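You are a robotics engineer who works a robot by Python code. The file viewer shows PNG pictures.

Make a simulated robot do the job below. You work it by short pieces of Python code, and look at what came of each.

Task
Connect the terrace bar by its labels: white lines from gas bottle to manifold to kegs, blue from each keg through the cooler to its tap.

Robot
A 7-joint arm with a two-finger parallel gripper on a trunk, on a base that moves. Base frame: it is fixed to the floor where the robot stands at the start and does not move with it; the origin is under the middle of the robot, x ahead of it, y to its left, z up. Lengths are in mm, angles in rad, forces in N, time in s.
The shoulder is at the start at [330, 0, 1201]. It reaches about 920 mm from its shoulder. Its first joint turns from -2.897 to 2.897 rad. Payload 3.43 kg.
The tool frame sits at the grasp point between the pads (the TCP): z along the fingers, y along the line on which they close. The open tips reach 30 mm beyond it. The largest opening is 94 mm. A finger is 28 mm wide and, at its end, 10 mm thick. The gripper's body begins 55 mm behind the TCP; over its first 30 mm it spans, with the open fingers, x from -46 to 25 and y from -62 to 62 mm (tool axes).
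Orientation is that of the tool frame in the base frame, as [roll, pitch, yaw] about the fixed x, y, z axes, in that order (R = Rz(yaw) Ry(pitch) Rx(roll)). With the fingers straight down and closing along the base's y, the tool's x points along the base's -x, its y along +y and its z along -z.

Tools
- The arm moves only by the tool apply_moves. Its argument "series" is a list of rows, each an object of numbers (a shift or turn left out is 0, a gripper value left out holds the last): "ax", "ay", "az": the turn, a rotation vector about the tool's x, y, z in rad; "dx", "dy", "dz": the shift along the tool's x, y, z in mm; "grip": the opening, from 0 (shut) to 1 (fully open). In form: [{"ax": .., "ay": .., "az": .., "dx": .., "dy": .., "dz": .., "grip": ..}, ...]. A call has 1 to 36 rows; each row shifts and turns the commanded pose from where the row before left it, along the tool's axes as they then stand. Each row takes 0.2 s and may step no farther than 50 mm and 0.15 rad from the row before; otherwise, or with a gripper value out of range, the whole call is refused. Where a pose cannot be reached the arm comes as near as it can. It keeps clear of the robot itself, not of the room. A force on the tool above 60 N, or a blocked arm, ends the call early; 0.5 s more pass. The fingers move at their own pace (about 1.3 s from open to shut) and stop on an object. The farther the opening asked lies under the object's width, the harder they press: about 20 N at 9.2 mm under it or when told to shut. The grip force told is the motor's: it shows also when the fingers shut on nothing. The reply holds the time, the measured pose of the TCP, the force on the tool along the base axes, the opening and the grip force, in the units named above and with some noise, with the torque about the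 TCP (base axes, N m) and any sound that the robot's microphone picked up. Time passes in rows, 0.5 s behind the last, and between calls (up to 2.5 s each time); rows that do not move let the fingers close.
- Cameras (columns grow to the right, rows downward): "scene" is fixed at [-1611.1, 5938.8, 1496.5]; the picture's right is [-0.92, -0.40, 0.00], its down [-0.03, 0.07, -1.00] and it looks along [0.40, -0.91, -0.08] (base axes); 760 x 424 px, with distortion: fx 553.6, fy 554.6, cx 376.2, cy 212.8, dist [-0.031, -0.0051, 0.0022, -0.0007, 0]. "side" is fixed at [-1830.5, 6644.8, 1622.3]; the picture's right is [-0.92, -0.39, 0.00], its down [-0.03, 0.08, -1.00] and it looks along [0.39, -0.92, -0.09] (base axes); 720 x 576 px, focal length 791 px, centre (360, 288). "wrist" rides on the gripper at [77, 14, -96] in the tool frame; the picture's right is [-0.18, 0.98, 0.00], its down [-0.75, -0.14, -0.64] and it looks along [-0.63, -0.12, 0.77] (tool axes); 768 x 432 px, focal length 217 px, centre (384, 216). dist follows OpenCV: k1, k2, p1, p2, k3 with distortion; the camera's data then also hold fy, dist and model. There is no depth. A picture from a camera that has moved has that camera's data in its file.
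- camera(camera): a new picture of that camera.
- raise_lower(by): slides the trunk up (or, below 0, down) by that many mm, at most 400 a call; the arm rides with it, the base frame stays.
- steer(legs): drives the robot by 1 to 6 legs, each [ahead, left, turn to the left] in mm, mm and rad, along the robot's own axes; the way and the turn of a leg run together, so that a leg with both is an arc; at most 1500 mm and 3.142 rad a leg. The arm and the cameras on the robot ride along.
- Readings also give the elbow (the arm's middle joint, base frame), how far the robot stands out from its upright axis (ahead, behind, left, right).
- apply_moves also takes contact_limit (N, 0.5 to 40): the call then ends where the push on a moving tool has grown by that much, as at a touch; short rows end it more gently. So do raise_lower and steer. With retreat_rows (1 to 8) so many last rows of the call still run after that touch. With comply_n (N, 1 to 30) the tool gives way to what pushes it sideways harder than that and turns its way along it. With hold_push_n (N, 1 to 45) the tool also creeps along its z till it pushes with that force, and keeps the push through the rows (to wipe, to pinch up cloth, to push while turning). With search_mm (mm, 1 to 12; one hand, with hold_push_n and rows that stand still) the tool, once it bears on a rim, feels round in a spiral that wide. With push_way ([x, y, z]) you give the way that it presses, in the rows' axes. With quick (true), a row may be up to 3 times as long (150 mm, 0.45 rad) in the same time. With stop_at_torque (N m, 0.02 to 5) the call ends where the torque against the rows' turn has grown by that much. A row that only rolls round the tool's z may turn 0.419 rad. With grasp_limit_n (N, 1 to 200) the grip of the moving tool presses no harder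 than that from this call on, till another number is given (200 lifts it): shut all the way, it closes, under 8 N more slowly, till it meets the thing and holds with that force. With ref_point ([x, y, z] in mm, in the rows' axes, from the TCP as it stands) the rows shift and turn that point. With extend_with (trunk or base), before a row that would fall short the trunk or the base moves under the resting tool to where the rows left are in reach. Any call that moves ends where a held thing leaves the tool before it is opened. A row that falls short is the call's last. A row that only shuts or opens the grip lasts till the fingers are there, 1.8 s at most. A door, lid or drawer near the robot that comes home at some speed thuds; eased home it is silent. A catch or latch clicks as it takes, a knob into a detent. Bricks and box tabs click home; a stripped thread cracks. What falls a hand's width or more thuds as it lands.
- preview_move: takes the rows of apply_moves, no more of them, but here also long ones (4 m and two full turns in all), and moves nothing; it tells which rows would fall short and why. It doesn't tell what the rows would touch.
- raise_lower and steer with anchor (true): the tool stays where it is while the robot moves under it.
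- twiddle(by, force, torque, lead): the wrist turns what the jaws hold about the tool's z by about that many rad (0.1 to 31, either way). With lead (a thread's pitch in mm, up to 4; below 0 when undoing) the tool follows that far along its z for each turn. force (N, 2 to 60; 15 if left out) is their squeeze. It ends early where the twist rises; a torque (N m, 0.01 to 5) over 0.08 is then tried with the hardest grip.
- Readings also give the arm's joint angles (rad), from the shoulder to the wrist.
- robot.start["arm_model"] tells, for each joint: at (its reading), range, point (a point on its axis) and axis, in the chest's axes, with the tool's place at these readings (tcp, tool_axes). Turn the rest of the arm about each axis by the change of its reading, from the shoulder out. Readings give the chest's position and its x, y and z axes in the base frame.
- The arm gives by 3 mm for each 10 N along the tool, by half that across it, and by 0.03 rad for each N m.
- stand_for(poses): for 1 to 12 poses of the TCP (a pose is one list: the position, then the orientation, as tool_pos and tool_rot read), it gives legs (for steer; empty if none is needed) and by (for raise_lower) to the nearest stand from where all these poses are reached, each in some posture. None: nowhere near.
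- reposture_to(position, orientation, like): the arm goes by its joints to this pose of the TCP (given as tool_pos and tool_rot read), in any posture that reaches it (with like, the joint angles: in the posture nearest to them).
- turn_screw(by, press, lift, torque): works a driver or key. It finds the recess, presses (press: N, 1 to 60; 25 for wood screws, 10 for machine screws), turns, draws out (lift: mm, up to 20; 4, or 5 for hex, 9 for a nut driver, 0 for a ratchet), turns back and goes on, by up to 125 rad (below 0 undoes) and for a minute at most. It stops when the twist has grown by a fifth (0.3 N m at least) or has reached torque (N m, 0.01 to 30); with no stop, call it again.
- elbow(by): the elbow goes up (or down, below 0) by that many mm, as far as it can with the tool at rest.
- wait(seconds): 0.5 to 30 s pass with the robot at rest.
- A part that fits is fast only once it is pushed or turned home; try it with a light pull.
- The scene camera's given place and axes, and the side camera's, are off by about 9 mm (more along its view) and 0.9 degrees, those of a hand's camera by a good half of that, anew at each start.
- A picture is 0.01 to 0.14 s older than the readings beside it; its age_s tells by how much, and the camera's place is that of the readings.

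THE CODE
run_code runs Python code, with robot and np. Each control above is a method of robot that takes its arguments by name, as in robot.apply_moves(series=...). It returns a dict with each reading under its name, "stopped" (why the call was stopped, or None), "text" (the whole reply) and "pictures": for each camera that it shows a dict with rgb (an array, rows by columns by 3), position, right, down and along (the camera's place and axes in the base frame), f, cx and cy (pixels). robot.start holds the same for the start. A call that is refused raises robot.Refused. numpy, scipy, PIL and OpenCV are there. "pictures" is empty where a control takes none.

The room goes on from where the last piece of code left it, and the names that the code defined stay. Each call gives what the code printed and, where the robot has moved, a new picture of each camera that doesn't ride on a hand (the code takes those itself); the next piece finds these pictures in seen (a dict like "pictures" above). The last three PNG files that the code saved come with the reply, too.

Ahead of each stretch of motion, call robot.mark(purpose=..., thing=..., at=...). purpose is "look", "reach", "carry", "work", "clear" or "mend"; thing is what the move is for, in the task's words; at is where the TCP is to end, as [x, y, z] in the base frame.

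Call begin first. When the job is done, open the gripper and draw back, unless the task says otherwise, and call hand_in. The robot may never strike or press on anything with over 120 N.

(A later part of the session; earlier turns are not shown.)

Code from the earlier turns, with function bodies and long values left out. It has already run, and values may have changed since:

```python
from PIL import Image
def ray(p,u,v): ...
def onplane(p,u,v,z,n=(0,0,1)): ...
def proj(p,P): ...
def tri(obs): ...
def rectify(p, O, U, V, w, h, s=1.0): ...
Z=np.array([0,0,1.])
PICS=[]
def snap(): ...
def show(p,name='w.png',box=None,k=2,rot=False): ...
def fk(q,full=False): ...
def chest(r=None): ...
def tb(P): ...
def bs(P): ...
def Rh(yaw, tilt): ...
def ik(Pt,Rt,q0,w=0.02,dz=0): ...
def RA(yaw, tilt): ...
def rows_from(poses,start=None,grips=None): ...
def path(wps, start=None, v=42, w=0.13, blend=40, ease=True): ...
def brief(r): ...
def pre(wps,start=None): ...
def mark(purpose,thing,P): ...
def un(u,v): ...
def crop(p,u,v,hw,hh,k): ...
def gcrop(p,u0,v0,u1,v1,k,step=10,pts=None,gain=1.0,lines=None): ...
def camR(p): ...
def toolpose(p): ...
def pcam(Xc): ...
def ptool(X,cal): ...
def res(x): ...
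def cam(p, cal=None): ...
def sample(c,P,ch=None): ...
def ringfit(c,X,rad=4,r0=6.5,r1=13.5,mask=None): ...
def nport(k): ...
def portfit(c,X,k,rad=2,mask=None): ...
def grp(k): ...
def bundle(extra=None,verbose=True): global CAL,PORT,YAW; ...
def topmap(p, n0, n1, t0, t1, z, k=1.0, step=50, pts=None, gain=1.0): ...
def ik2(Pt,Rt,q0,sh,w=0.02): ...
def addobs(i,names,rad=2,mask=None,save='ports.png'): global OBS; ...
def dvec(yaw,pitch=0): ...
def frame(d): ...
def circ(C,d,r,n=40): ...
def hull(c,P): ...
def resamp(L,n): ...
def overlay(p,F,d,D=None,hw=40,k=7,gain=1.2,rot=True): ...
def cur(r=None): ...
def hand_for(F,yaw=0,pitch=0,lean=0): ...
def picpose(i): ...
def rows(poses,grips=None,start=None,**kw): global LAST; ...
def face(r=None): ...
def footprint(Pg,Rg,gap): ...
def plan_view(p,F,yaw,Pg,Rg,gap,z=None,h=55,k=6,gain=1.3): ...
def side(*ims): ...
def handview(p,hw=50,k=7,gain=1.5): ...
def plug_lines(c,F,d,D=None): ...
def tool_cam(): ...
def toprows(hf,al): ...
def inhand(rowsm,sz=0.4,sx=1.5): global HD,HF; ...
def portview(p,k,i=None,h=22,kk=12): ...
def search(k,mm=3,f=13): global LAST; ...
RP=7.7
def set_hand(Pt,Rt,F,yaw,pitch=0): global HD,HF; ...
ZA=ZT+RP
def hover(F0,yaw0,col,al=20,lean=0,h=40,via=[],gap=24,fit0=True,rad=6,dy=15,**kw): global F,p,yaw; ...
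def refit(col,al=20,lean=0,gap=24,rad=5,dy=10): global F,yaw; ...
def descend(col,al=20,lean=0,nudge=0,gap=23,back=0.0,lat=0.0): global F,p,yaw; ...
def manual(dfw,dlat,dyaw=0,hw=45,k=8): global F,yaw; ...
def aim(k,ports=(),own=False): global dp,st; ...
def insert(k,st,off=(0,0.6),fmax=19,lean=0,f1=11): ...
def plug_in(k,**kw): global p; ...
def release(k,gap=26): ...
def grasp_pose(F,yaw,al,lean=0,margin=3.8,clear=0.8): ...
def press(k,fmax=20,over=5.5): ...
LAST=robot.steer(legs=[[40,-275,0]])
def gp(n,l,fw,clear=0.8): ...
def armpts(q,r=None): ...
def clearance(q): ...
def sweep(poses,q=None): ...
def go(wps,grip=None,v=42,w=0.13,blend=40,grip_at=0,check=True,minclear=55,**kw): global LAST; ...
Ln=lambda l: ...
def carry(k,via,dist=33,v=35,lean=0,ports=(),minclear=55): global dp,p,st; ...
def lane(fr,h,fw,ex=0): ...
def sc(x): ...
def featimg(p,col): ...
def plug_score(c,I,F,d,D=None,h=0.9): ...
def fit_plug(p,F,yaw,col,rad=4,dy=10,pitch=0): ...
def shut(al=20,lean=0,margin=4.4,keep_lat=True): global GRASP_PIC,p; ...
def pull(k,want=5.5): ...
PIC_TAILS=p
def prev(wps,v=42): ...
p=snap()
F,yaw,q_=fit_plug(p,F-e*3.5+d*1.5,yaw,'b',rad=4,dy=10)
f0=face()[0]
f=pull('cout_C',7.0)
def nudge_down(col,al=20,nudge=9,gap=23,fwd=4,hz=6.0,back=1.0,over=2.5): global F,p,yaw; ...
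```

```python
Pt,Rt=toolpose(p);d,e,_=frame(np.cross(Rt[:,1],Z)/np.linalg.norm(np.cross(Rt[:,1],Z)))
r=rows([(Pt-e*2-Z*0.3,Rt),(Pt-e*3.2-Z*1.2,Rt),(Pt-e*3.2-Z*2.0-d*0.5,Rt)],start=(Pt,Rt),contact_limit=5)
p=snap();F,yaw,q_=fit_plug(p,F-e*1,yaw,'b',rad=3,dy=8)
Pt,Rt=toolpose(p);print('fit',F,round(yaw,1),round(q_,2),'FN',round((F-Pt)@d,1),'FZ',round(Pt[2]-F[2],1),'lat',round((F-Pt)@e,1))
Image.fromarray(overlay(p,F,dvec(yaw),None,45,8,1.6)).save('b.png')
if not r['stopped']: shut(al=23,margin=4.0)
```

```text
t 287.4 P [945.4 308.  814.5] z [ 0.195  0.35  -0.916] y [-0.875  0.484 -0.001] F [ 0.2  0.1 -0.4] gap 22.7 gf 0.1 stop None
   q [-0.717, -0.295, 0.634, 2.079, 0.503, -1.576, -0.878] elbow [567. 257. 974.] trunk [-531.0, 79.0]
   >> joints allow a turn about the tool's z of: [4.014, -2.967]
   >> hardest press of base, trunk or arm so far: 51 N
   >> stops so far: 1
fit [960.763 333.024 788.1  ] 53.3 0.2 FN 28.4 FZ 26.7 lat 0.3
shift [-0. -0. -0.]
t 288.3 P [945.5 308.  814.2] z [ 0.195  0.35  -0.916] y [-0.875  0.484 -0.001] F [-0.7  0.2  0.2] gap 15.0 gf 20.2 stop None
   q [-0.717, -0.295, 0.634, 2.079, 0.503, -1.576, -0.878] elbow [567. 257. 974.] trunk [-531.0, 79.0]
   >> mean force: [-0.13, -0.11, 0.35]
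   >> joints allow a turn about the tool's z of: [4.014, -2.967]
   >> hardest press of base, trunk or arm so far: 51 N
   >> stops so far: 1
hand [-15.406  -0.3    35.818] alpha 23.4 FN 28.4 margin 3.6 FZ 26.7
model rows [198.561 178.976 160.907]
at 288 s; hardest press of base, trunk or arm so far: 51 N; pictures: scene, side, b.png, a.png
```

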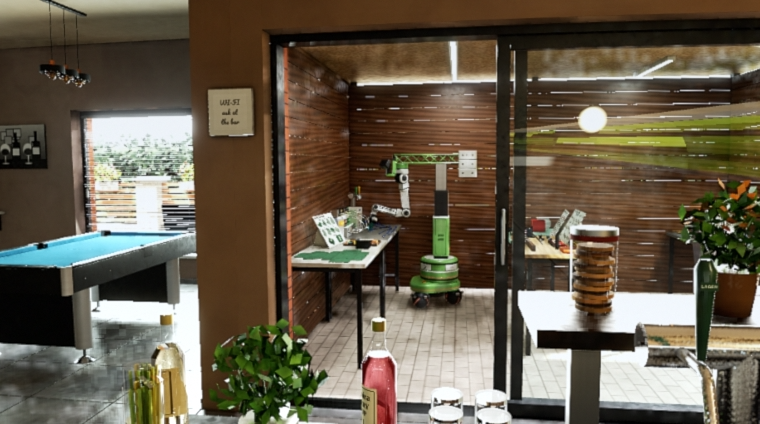

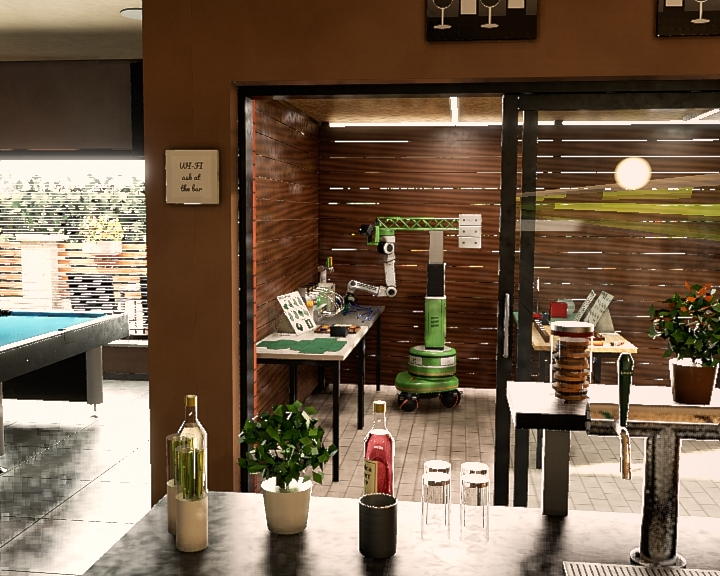

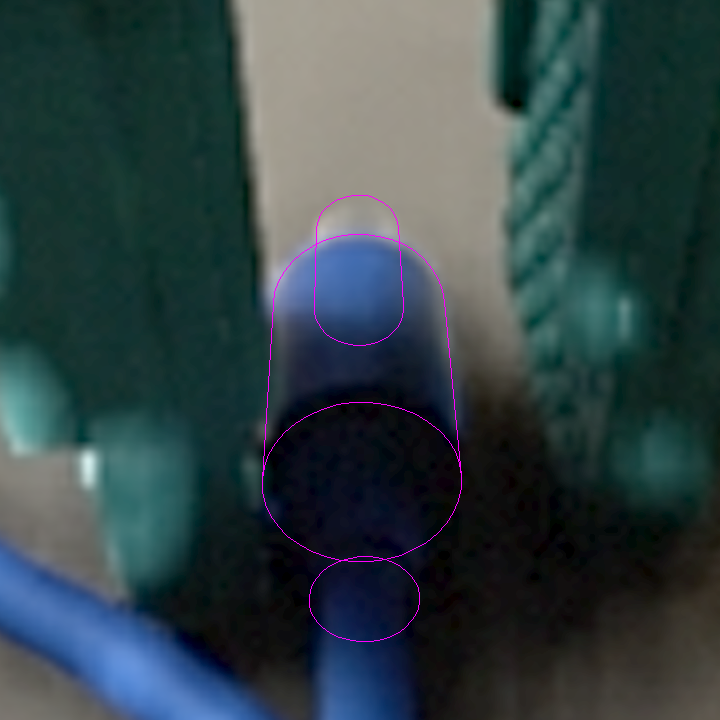

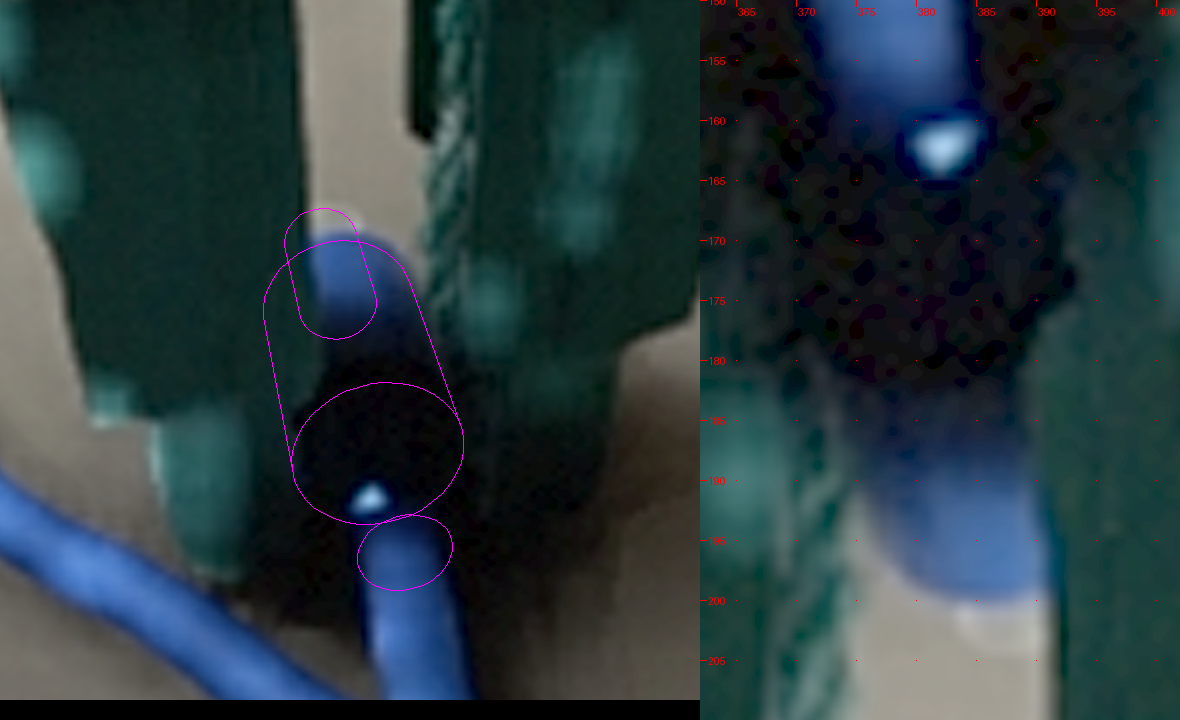

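```python
inhand([200.0,181.3,163.0],sz=1.0);HF[1]=0.1
via=[hand_for([972,325,835],yaw=52),hand_for([1003,245,842],yaw=18),hand_for([1025,216,832],yaw=2)]
carry('cout_L',via,ports=['cout_S'],minclear=55)
```

```text
fwd,up,nose down [0.575 0.817 0.502] res [ 0.011 -0.309  0.219]
alpha 23.9 FN 29.2 margin 4.2
home clearance (np.float64(80.3), 'wc-j7', 'cooler')
clearance (np.float64(116.3), 'wc-j7', 'cooler')
t 291.0 P [1013.1  212.6  856.5] z [ 0.406 -0.003 -0.914] y [-0.001  1.    -0.003] F [ 0.4 -0.6 -0.1] gap 14.9 gf 19.8 stop None
   q [-0.517, -0.11, 0.6, 2.028, 0.093, -1.52, -0.065] elbow [613. 301. 963.] trunk [-531.0, 79.0]
   >> joints allow a turn about the tool's z of: [3.142, -4.189]
   >> hardest press of base, trunk or arm so far: 51 N
   >> stops so far: 1
   clear now (np.float64(115.5), 'wc-j7', 'cooler')
cout_S [0.66 1.26] 4132 
cout_L [1074.597  212.952  829.804] face-port [-32.634  -0.016   1.503] dir [ 1.     0.001 -0.003] dp [-0.103 -0.446 -0.923  0.     0.    -0.   ]
model rows [200.001 180.983 163.214]
at 291 s; hardest press of base, trunk or arm so far: 51 N; pictures: scene, side, w.png, a.png
```

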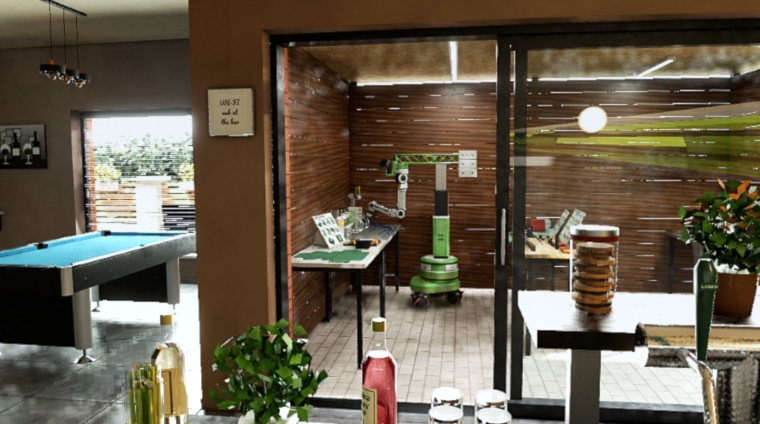

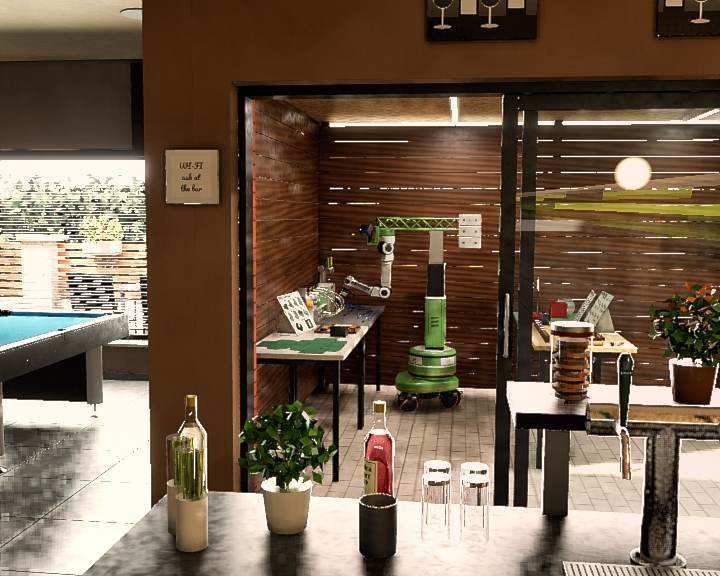

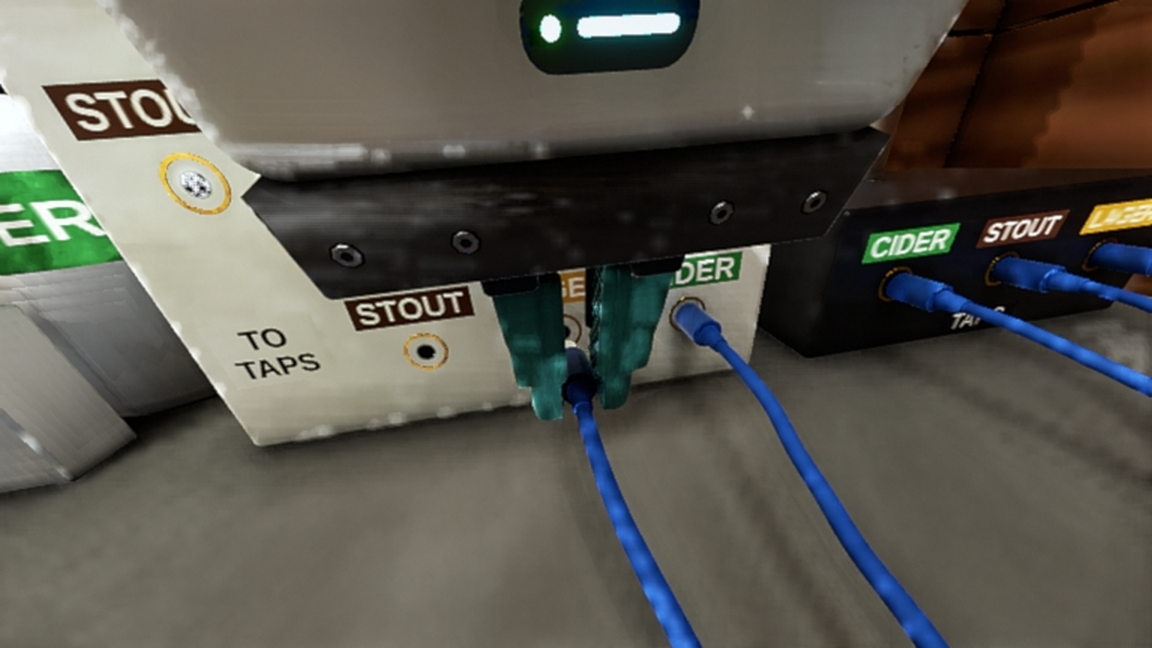

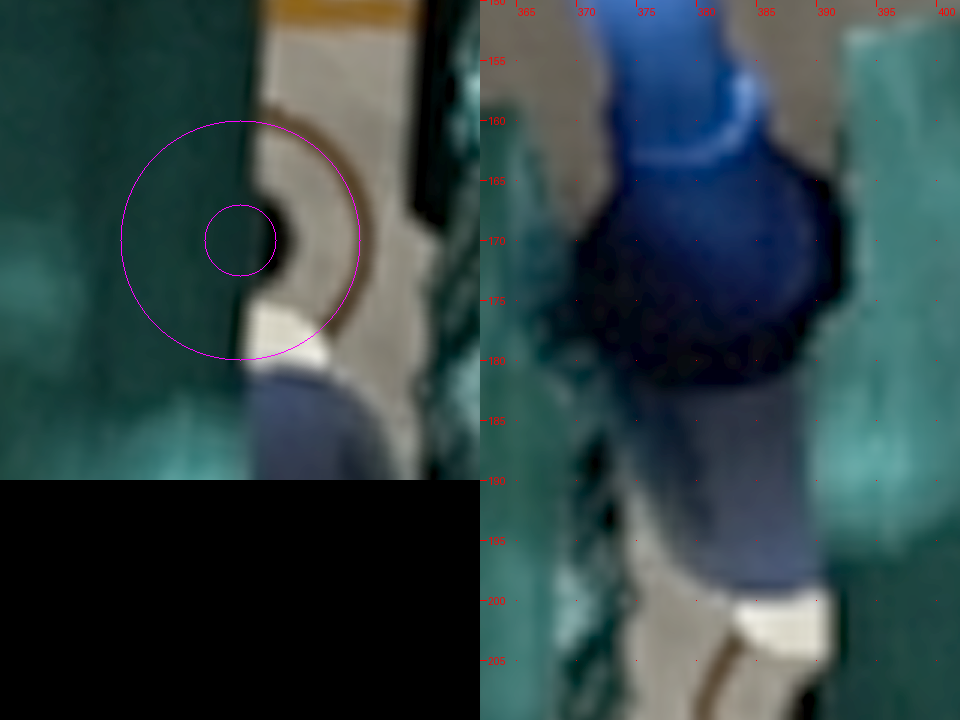

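```python
inhand([199.9,182.0,163.3],sz=0.7);HF[1]=0.1
def pull(k,want=6.0):
    P,R=cur();f=tb(LAST['ft_force'])[0];s=(want-f)/2.55+(1.0 if f>-6 else 0)
    r=rows([(P-[s*.6,0,0],R)]+[(P-[s,0,0],R)]*3)
    f=tb(r['mean force'])[0] if 'mean force' in r else tb(r['ft_force'])[0];print('pull',round(f,1),'face',np.round(face()-PORT[k],1));return f
plug_in('cout_L',off=(-0.2,0.5))
```

```text
fwd,up,nose down [-0.351  0.2    0.633] res [ 0.162 -0.621  0.426]
alpha 24.6 FN 29.1 margin 3.9
t 294.0 P [1040.2  214.   855. ] z [ 0.407  0.002 -0.913] y [-0.003  1.     0.001] F [-10.1   1.2  -1. ] gap 14.6 gf 20.0 stop None
   q [-0.501, -0.012, 0.62, 1.941, 0.059, -1.517, -0.119] elbow [646. 318. 965.] trunk [-531.0, 79.0]
   >> joints allow a turn about the tool's z of: [2.967, -2.793]
   >> hardest press of base, trunk or arm so far: 51 N
   >> stops so far: 1
stage 1: face [-5.6  1.2 -0.2]
t 295.4 P [1045.4  213.4  854.1] z [ 0.403  0.002 -0.915] y [-0.002  1.     0.001] F [-15.6   1.4   4.3] gap 14.6 gf 20.0 stop None
   q [-0.496, 0.01, 0.623, 1.922, 0.049, -1.52, -0.131] elbow [653. 320. 966.] trunk [-531.0, 79.0]
   >> joints allow a turn about the tool's z of: [3.142, -2.793]
   >> heard: snap
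   >> hardest press of base, trunk or arm so far: 51 N
   >> stops so far: 1
stage 2: face [-0.4  0.7 -1.2]
t 296.2 P [1045.   213.7  854. ] z [ 0.421 -0.001 -0.907] y [ 0.001  1.    -0.001] F [ 5.  -2.4 -2. ] gap 14.6 gf 20.0 stop None
   q [-0.499, -0.009, 0.618, 1.936, 0.056, -1.497, -0.117] elbow [646. 318. 962.] trunk [-531.0, 79.0]
   >> mean force: [4.66, -0.51, -2.91]
   >> joints allow a turn about the tool's z of: [2.967, -2.793]
   >> hardest press of base, trunk or arm so far: 51 N
   >> stops so far: 1
pull 4.4 face [-0.4  0.8 -0.8]
OK [-0.28   0.502  0.572]
at 296 s; hardest press of base, trunk or arm so far: 51 N; pictures: scene, side, b.png
```

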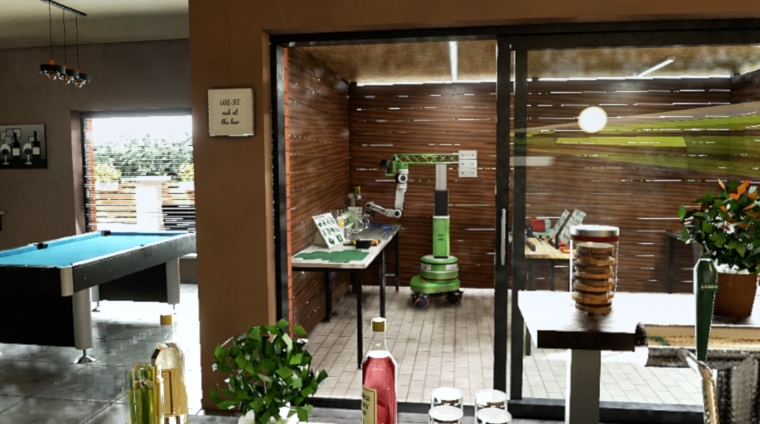

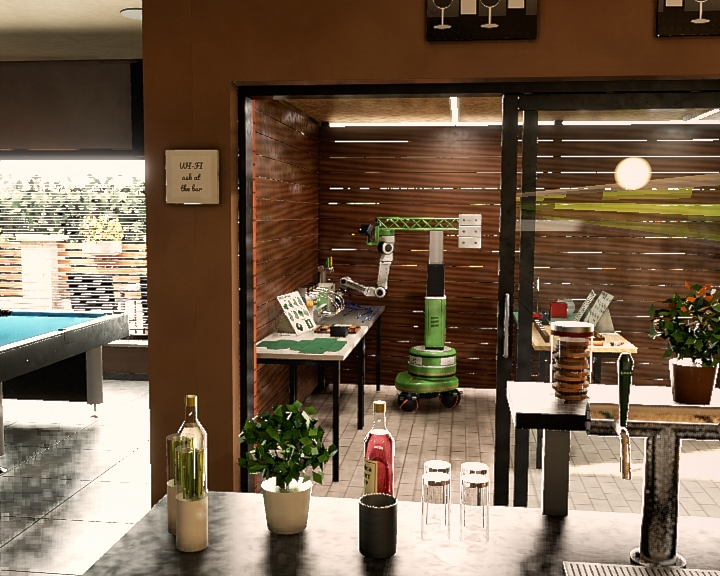

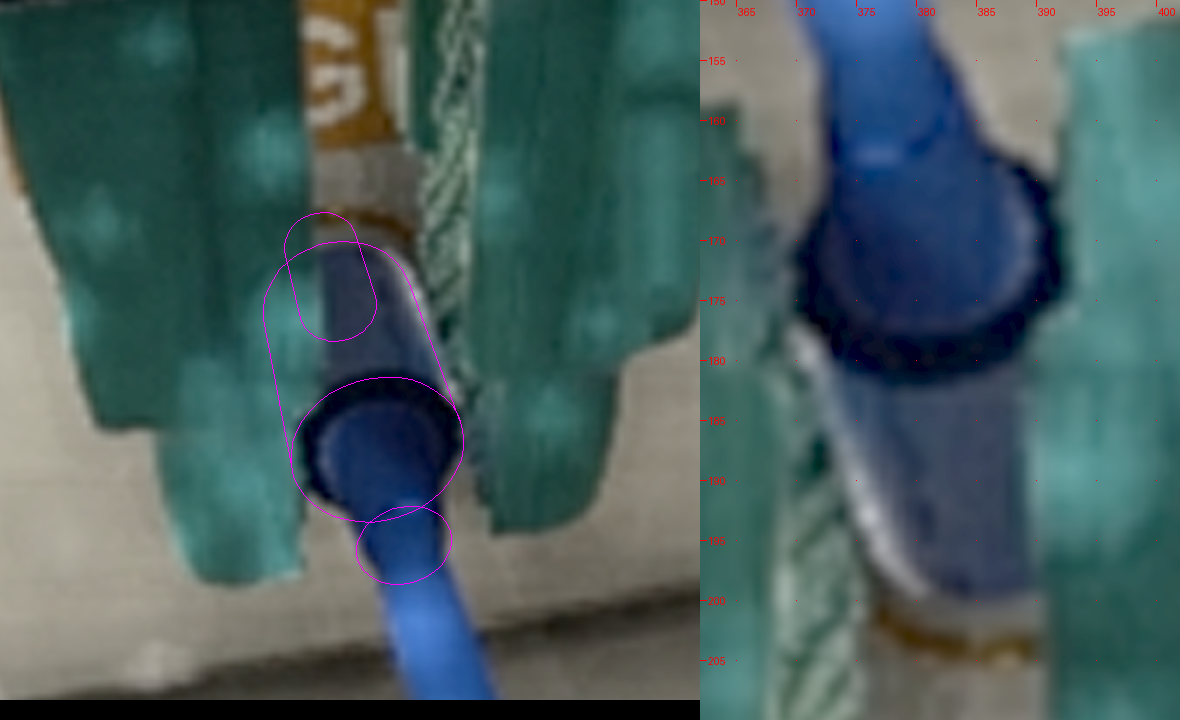

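```python
release('cout_L');P,R=cur()
Ff,yf,q_=fit_plug(PIC_TAILS,np.array([936,513,ZA]),86,'b',rad=6,dy=10);print(Ff,yf,q_)
mark('reach','free end of the STOUT tap line',grasp_pose(Ff,yf,23)[0])
hover(Ff[:2],yf,'b',al=23,gap=23,h=45,fit0=False,minclear=55,via=[(P+[-25,0,45],R),(np.array([945,350,890]),RA(55,23))])
```

```text
t 297.1 P [1043.4  213.5  853. ] z [ 0.411 -0.003 -0.911] y [ 0.001  1.    -0.003] F [-0.5 -0.8  0. ] gap 25.8 gf 0.0 stop None
   q [-0.497, -0.002, 0.618, 1.93, 0.051, -1.504, -0.12] elbow [647. 319. 964.] trunk [-531.0, 79.0]
   >> joints allow a turn about the tool's z of: [2.967, -2.793]
   >> hardest press of base, trunk or arm so far: 51 N
   >> stops so far: 1
[936.708 510.991 788.1  ] 83.57367771029907 0.5327913165092468
clearance (np.float64(90.9), 'wc-j7', 'cooler')
t 300.5 P [934.  482.7 858.5] z [ 0.045  0.388 -0.921] y [-0.994  0.106 -0.004] F [ 1.4  0.6 -0.6] gap 22.6 gf 0.0 stop None
   q [-0.86, -0.143, 0.375, 2.136, 0.386, -1.751, -0.86] elbow [610. 301. 964.] trunk [-531.0, 79.0]
   >> joints allow a turn about the tool's z of: [3.84, -3.142]
   >> hardest press of base, trunk or arm so far: 51 N
   >> stops so far: 1
   clear now (np.float64(149.9), 'wc-j7', 'cooler')
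fit [931.683 505.797 788.1  ] 86.7 0.52
at 301 s; hardest press of base, trunk or arm so far: 51 N; pictures: scene, side, w.png, a.png
```

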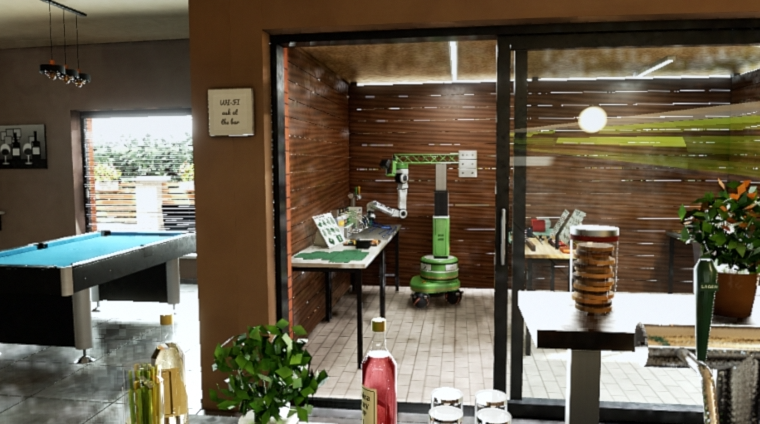

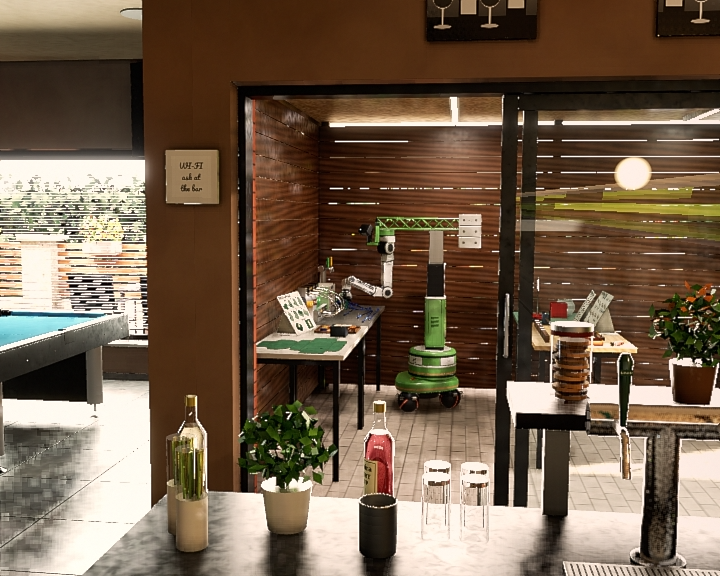

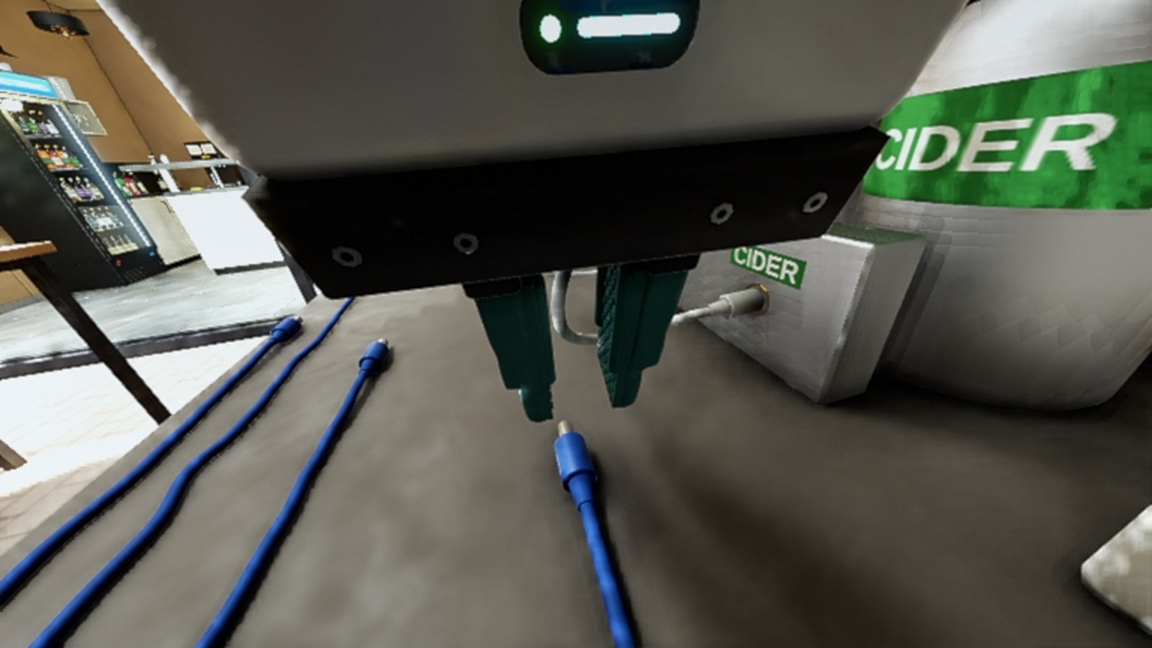

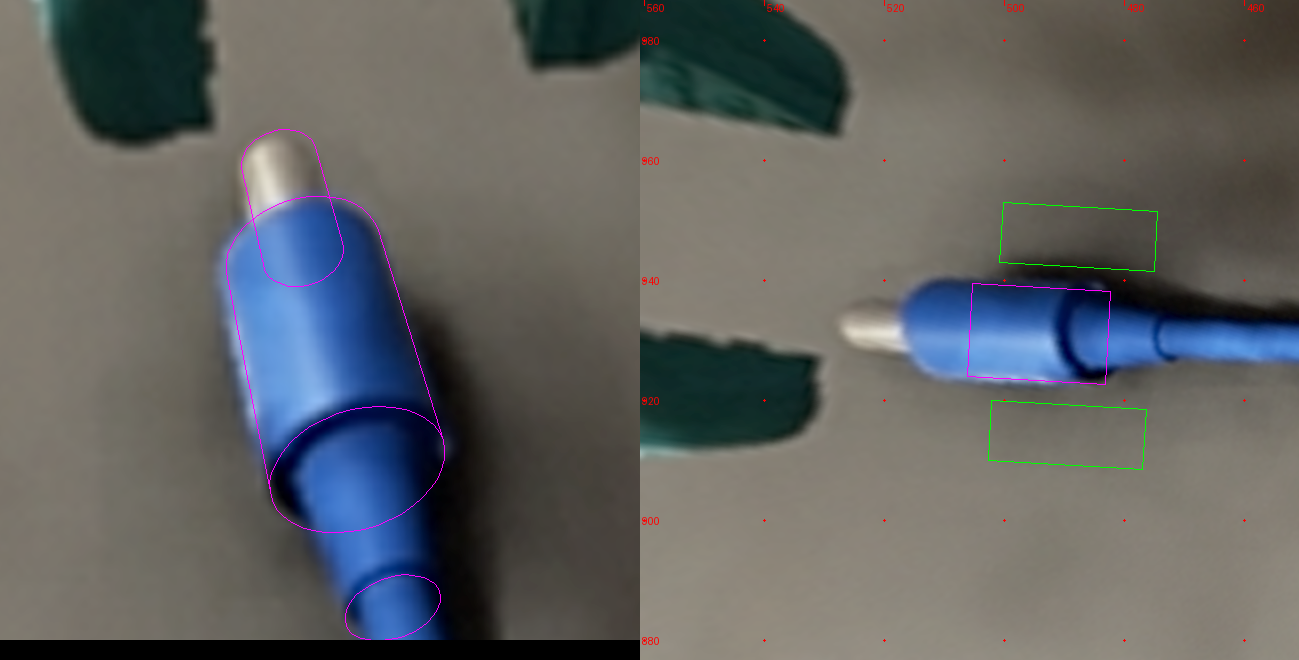

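```python
descend('b',al=23,gap=23)
if not LAST['stopped']: shut(al=23,margin=4.3)
```

```text
t 303.1 P [928.7 475.7 812.6] z [ 0.026  0.398 -0.917] y [-0.998  0.06  -0.002] F [-0.2  0.6 -0.3] gap 22.6 gf 0.0 stop None
   q [-0.852, -0.178, 0.37, 2.026, 0.412, -1.628, -0.955] elbow [603. 291. 966.] trunk [-531.0, 79.0]
   >> joints allow a turn about the tool's z of: [4.014, -3.142]
   >> hardest press of base, trunk or arm so far: 51 N
   >> stops so far: 1
fit [929.745 503.643 788.1  ] 87.1 0.24 moved [-2.3  1.8] FN 27.2 FZ 25.3 lat 0.1
shift [-0.086 -1.731 -0.   ]
t 304.0 P [930.2 474.9 813.8] z [ 0.026  0.398 -0.917] y [-0.998  0.06  -0.002] F [ 0.2 -0.4  0. ] gap 14.0 gf 20.0 stop None
   q [-0.848, -0.18, 0.374, 2.028, 0.414, -1.63, -0.96] elbow [605. 291. 963.] trunk [-531.0, 79.0]
   >> joints allow a turn about the tool's z of: [4.014, -3.142]
   >> hardest press of base, trunk or arm so far: 51 N
   >> stops so far: 1
hand [-16.455  -0.3    34.743] alpha 23.4 FN 28.9 margin 4.1 FZ 25.3
model rows [200.644 181.385 163.488]
at 304 s; hardest press of base, trunk or arm so far: 51 N; pictures: scene, side, b.png, a.png
```

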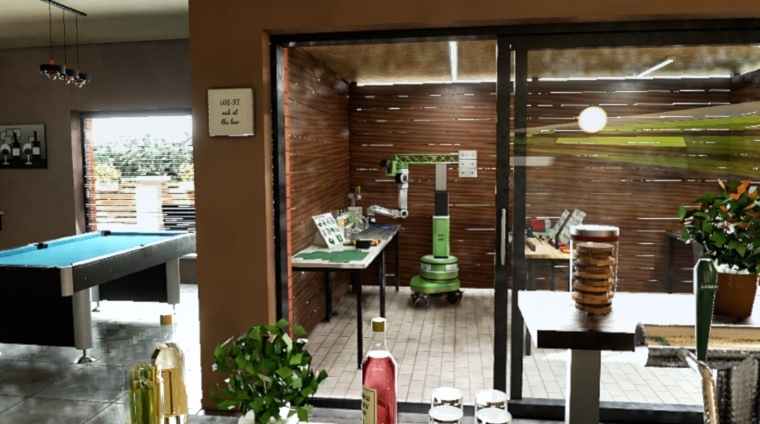

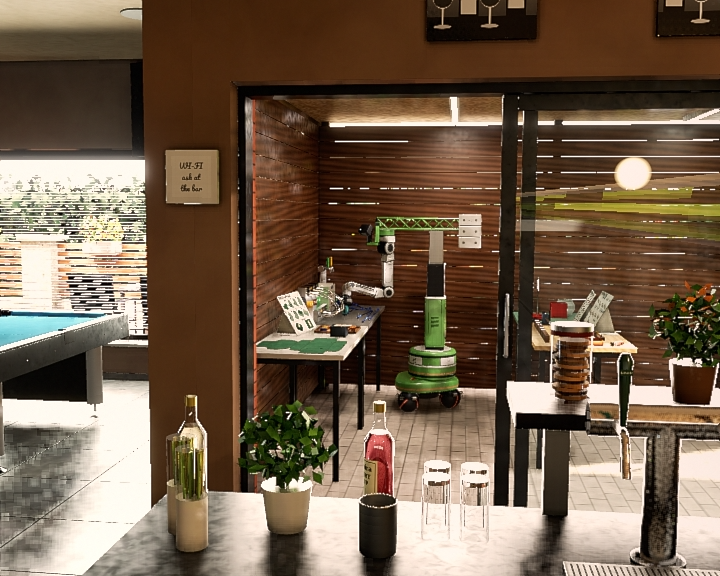

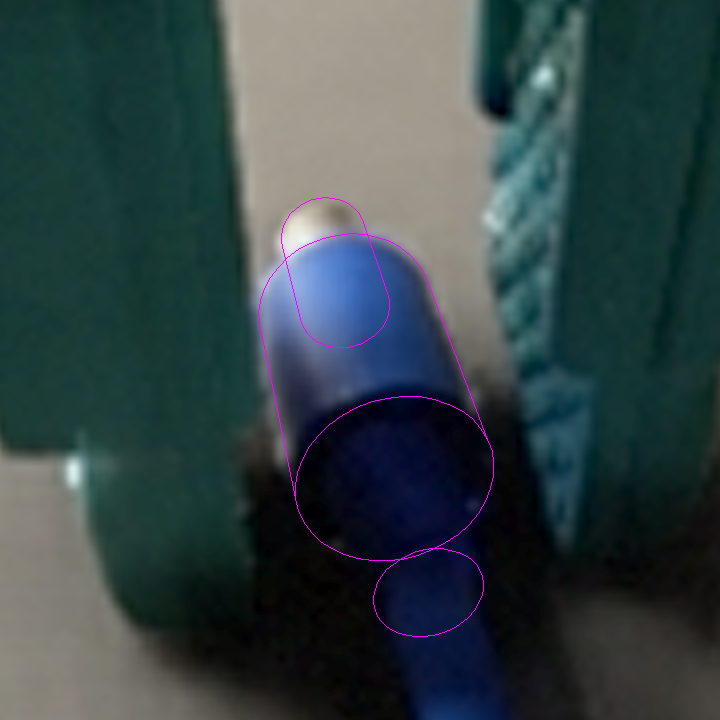

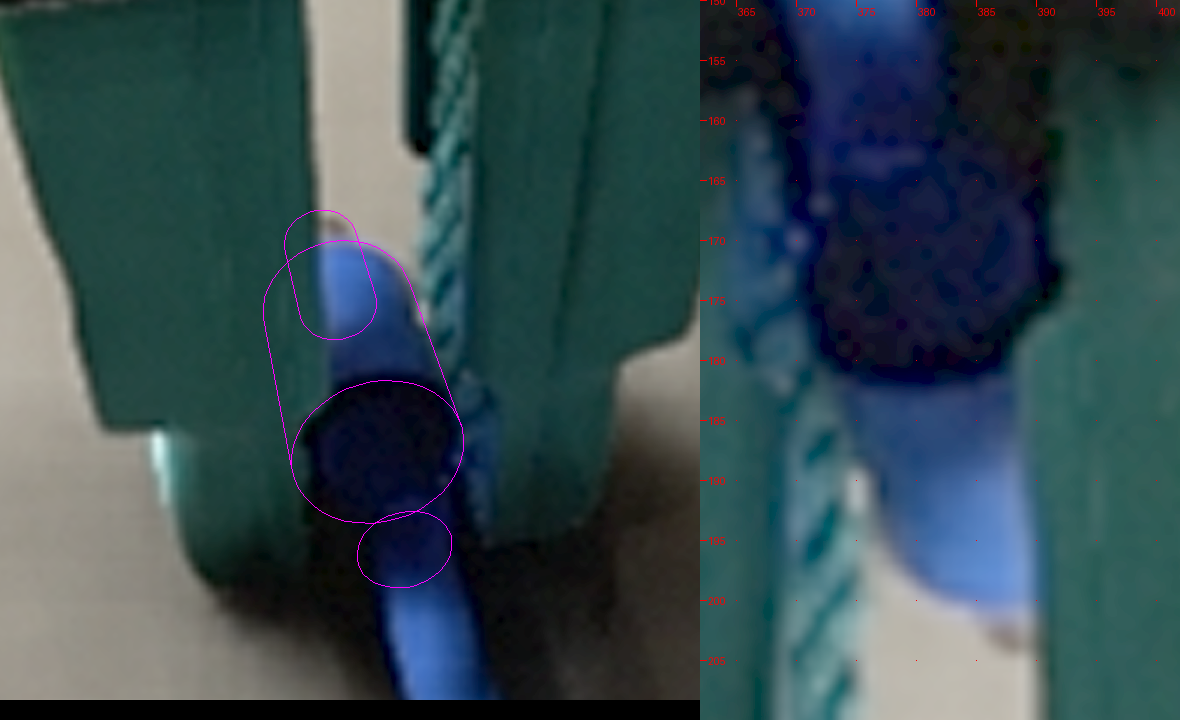

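```python
inhand([201.0,182.0,163.3],sz=0.7);HF[1]=0.1
via=[hand_for([940,480,835],yaw=80),hand_for([975,385,850],yaw=42),hand_for([1018,295,834],yaw=4)]
carry('cout_S',via,ports=[],minclear=55)
```

```text
fwd,up,nose down [ 0.143  0.299 -0.487] res [ 0.066 -0.416  0.294]
alpha 22.9 FN 28.8 margin 4.3
home clearance (np.float64(77.8), 'wc-j7', 'cooler')
clearance (np.float64(113.8), 'wc-j7', 'cooler')
t 307.5 P [1012.6  286.7  853.2] z [ 0.388 -0.006 -0.922] y [ 0.001  1.    -0.006] F [ 0.  -0.2  0.2] gap 14.0 gf 20.1 stop None
   q [-0.555, -0.141, 0.408, 2.044, -0.01, -1.52, 0.152] elbow [605. 302. 964.] trunk [-531.0, 79.0]
   >> joints allow a turn about the tool's z of: [2.793, -4.363]
   >> hardest press of base, trunk or arm so far: 51 N
   >> stops so far: 1
   clear now (np.float64(116.0), 'wc-j7', 'cooler')
cout_S [1074.65   288.003  829.804] face-port [-34.381  -0.95   -1.192] dir [ 1.    -0.002 -0.003] dp None
model rows [201.066 181.584 163.594]
at 308 s; hardest press of base, trunk or arm so far: 51 N; pictures: scene, side, w.png, a.png
```

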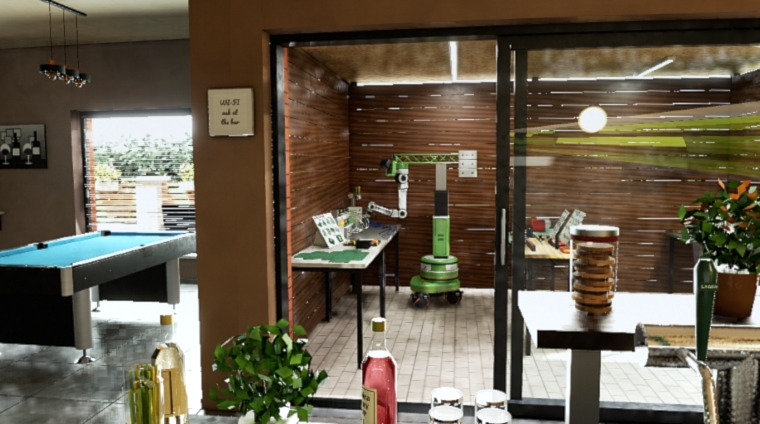

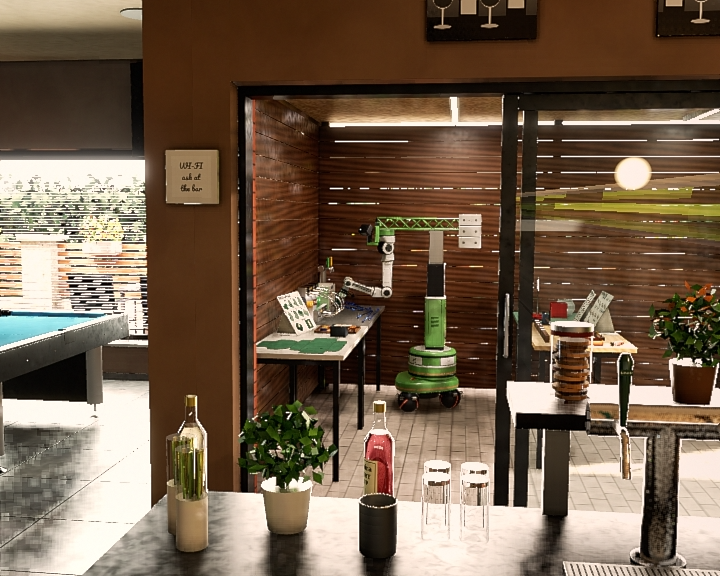

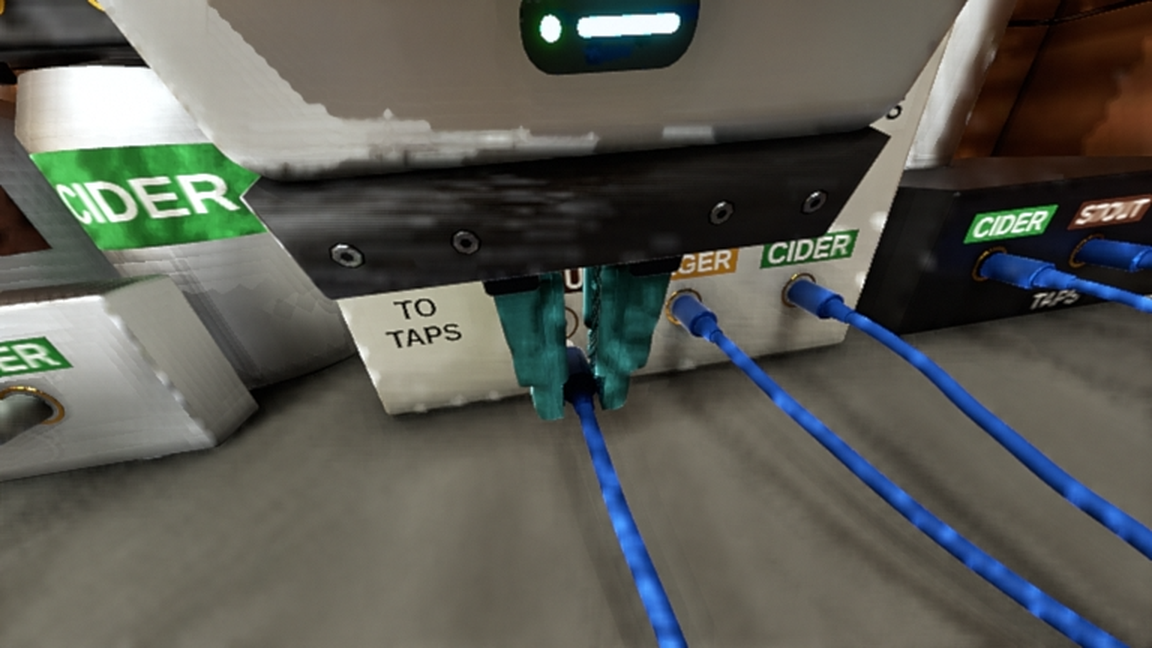

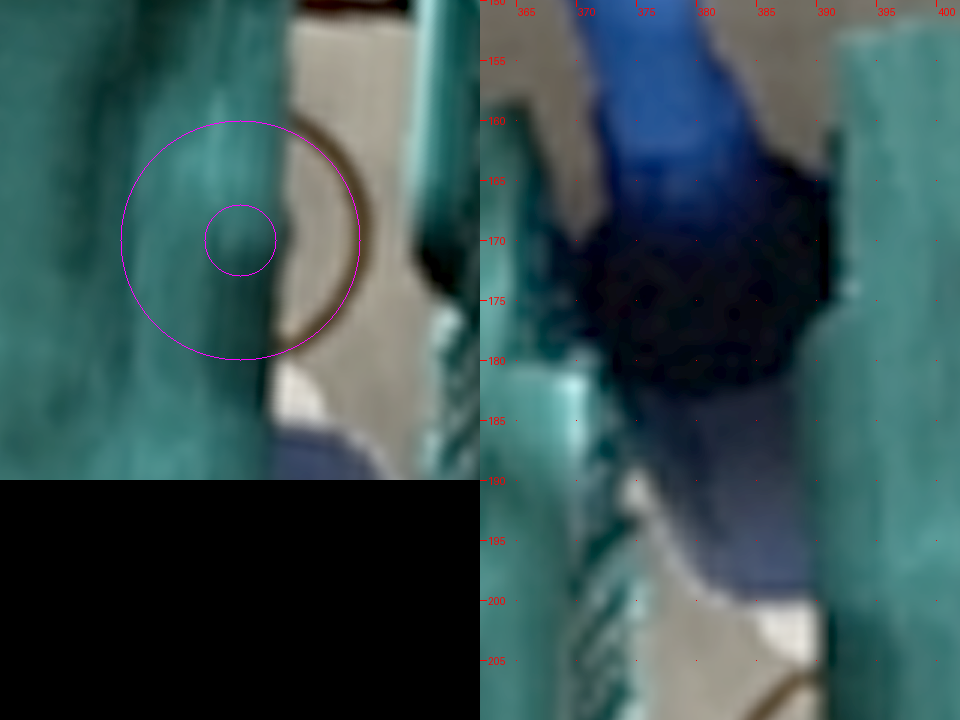

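```python
inhand([200.7,182.1,163.4],sz=0.7);HF[1]=0.1
plug_in('cout_S',off=(0.0,1.0))
```

```text
fwd,up,nose down [-0.503  0.058  0.642] res [ 0.141 -0.465  0.319]
alpha 23.6 FN 28.6 margin 3.8
t 310.4 P [1039.3  287.5  856.8] z [ 0.388 -0.001 -0.922] y [ 0.001  1.    -0.001] F [-11.1   0.8  -1.6] gap 14.0 gf 20.1 stop None
   q [-0.538, -0.042, 0.433, 1.965, -0.023, -1.531, 0.096] elbow [634. 321. 960.] trunk [-531.0, 79.0]
   >> joints allow a turn about the tool's z of: [2.793, -3.142]
   >> hardest press of base, trunk or arm so far: 51 N
   >> stops so far: 1
stage 1: face [-7.1 -0.5  1.7]
t 312.3 P [1046.2  287.7  856. ] z [ 0.386  0.    -0.923] y [0.001 1.    0.001] F [-2.2  1.4 -2.1] gap 13.9 gf 19.8 stop stopped in row 7: the force on the tool changed by as much as was asked; the commanded pose now lies on the row's line, as far along as the tool got
   q [-0.532, -0.028, 0.435, 1.95, -0.023, -1.531, 0.087] elbow [640. 322. 963.] trunk [-531.0, 79.0]
   >> joints allow a turn about the tool's z of: [2.793, -2.967]
   >> heard: snap
   >> hardest press of base, trunk or arm so far: 51 N
   >> stops so far: 1
   >> stopped in row 7: the force on the tool changed by as much as was asked; the commanded pose now lies on the row's line, as far along as the tool got
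stage 2: face [-0.2 -0.2  0.8]
t 313.4 P [1043.5  288.3  856.5] z [ 0.41   0.001 -0.912] y [0.004 1.    0.003] F [ 6.3 -0.5 -3.3] gap 14.0 gf 19.6 stop None
   q [-0.534, -0.047, 0.429, 1.963, -0.021, -1.501, 0.103] elbow [633. 319. 963.] trunk [-531.0, 79.0]
   >> mean force: [8.86, 0.59, -3.98]
   >> joints allow a turn about the tool's z of: [2.793, -3.142]
   >> hardest press of base, trunk or arm so far: 51 N
   >> stops so far: 1
pull 8.7 face [-2.3  0.3  2.1]
OK [-0.799  0.953  2.225]
at 313 s; hardest press of base, trunk or arm so far: 51 N; pictures: scene, side, b.png
```

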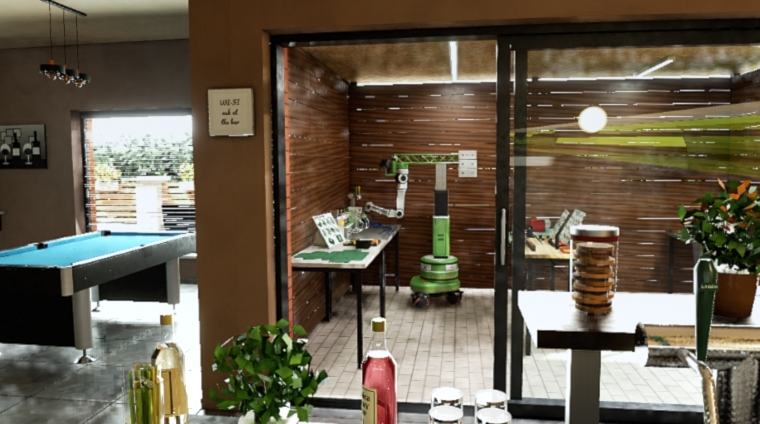

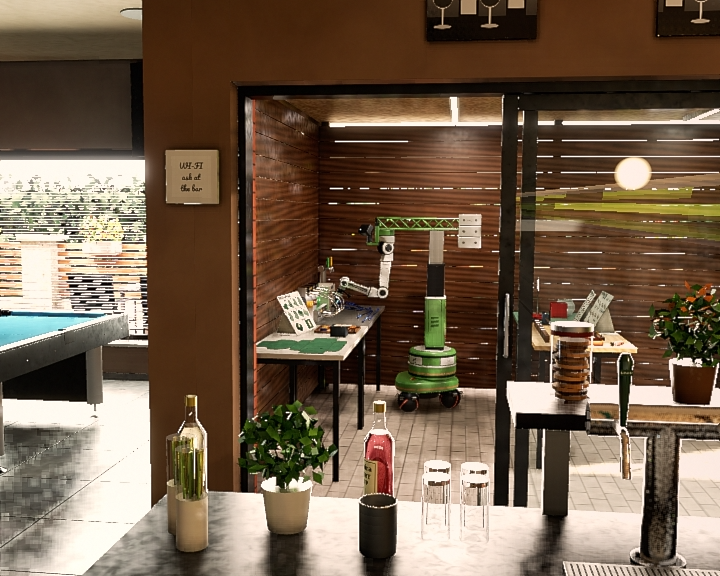

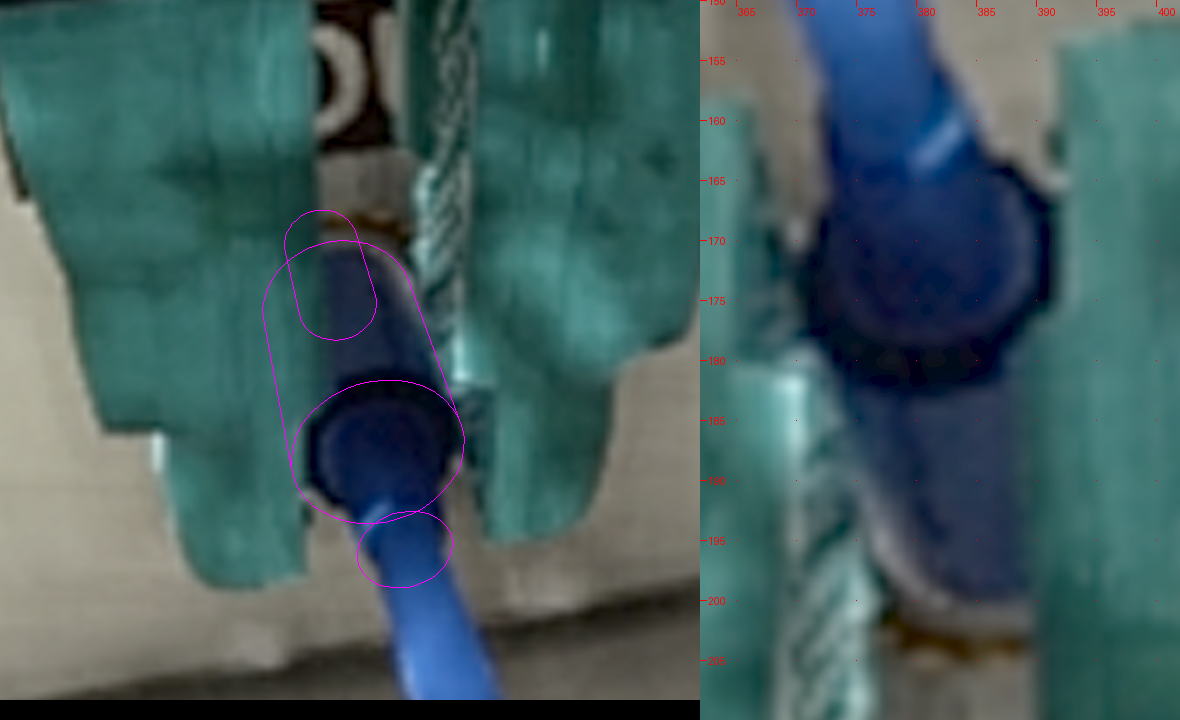

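```python
release('cout_S');P,R=cur()
Ff,yf,q_=fit_plug(PICS[-6],np.array([798,669,ZA]),90,'b',rad=8,dy=10);print(Ff,yf,q_)
Ff=np.array([799,667,ZA]);yf=90
mark('reach','blue line plug for the LAGER keg',grasp_pose(Ff,yf,17)[0])
hover(Ff[:2],yf,'b',al=17,gap=24,h=45,fit0=False,minclear=55,via=[(P+[-28,0,45],R),(np.array([890,420,895]),RA(50,20))])
```

```text
t 314.3 P [1043.2  287.6  855.9] z [ 0.403  0.    -0.915] y [0.003 1.    0.001] F [-0.6  0.6 -0.6] gap 26.1 gf 0.0 stop None
   q [-0.534, -0.047, 0.429, 1.963, -0.019, -1.51, 0.101] elbow [633. 319. 963.] trunk [-531.0, 79.0]
   >> joints allow a turn about the tool's z of: [2.793, -3.142]
   >> hardest press of base, trunk or arm so far: 51 N
   >> stops so far: 1
[790.156 661.886 788.1  ] 80.0 0.0
clearance (np.float64(90.4), 'wc-j7', 'cooler')
t 317.9 P [797.2 639.3 858. ] z [-0.003  0.293 -0.956] y [-1.    -0.001  0.002] F [ 0.4 -0.  -0.2] gap 23.9 gf 0.0 stop None
   q [-1.037, -0.126, -0.108, 2.119, 0.115, -1.724, -0.407] elbow [604. 317. 960.] trunk [-531.0, 79.0]
   >> joints allow a turn about the tool's z of: [3.491, -2.618]
   >> hardest press of base, trunk or arm so far: 51 N
   >> stops so far: 1
   clear now (np.float64(187.9), 'el-f1', 'table')
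fit [802.458 654.468 788.1  ] 87.1 0.52
at 318 s; hardest press of base, trunk or arm so far: 51 N; pictures: scene, side, w.png, a.png
```

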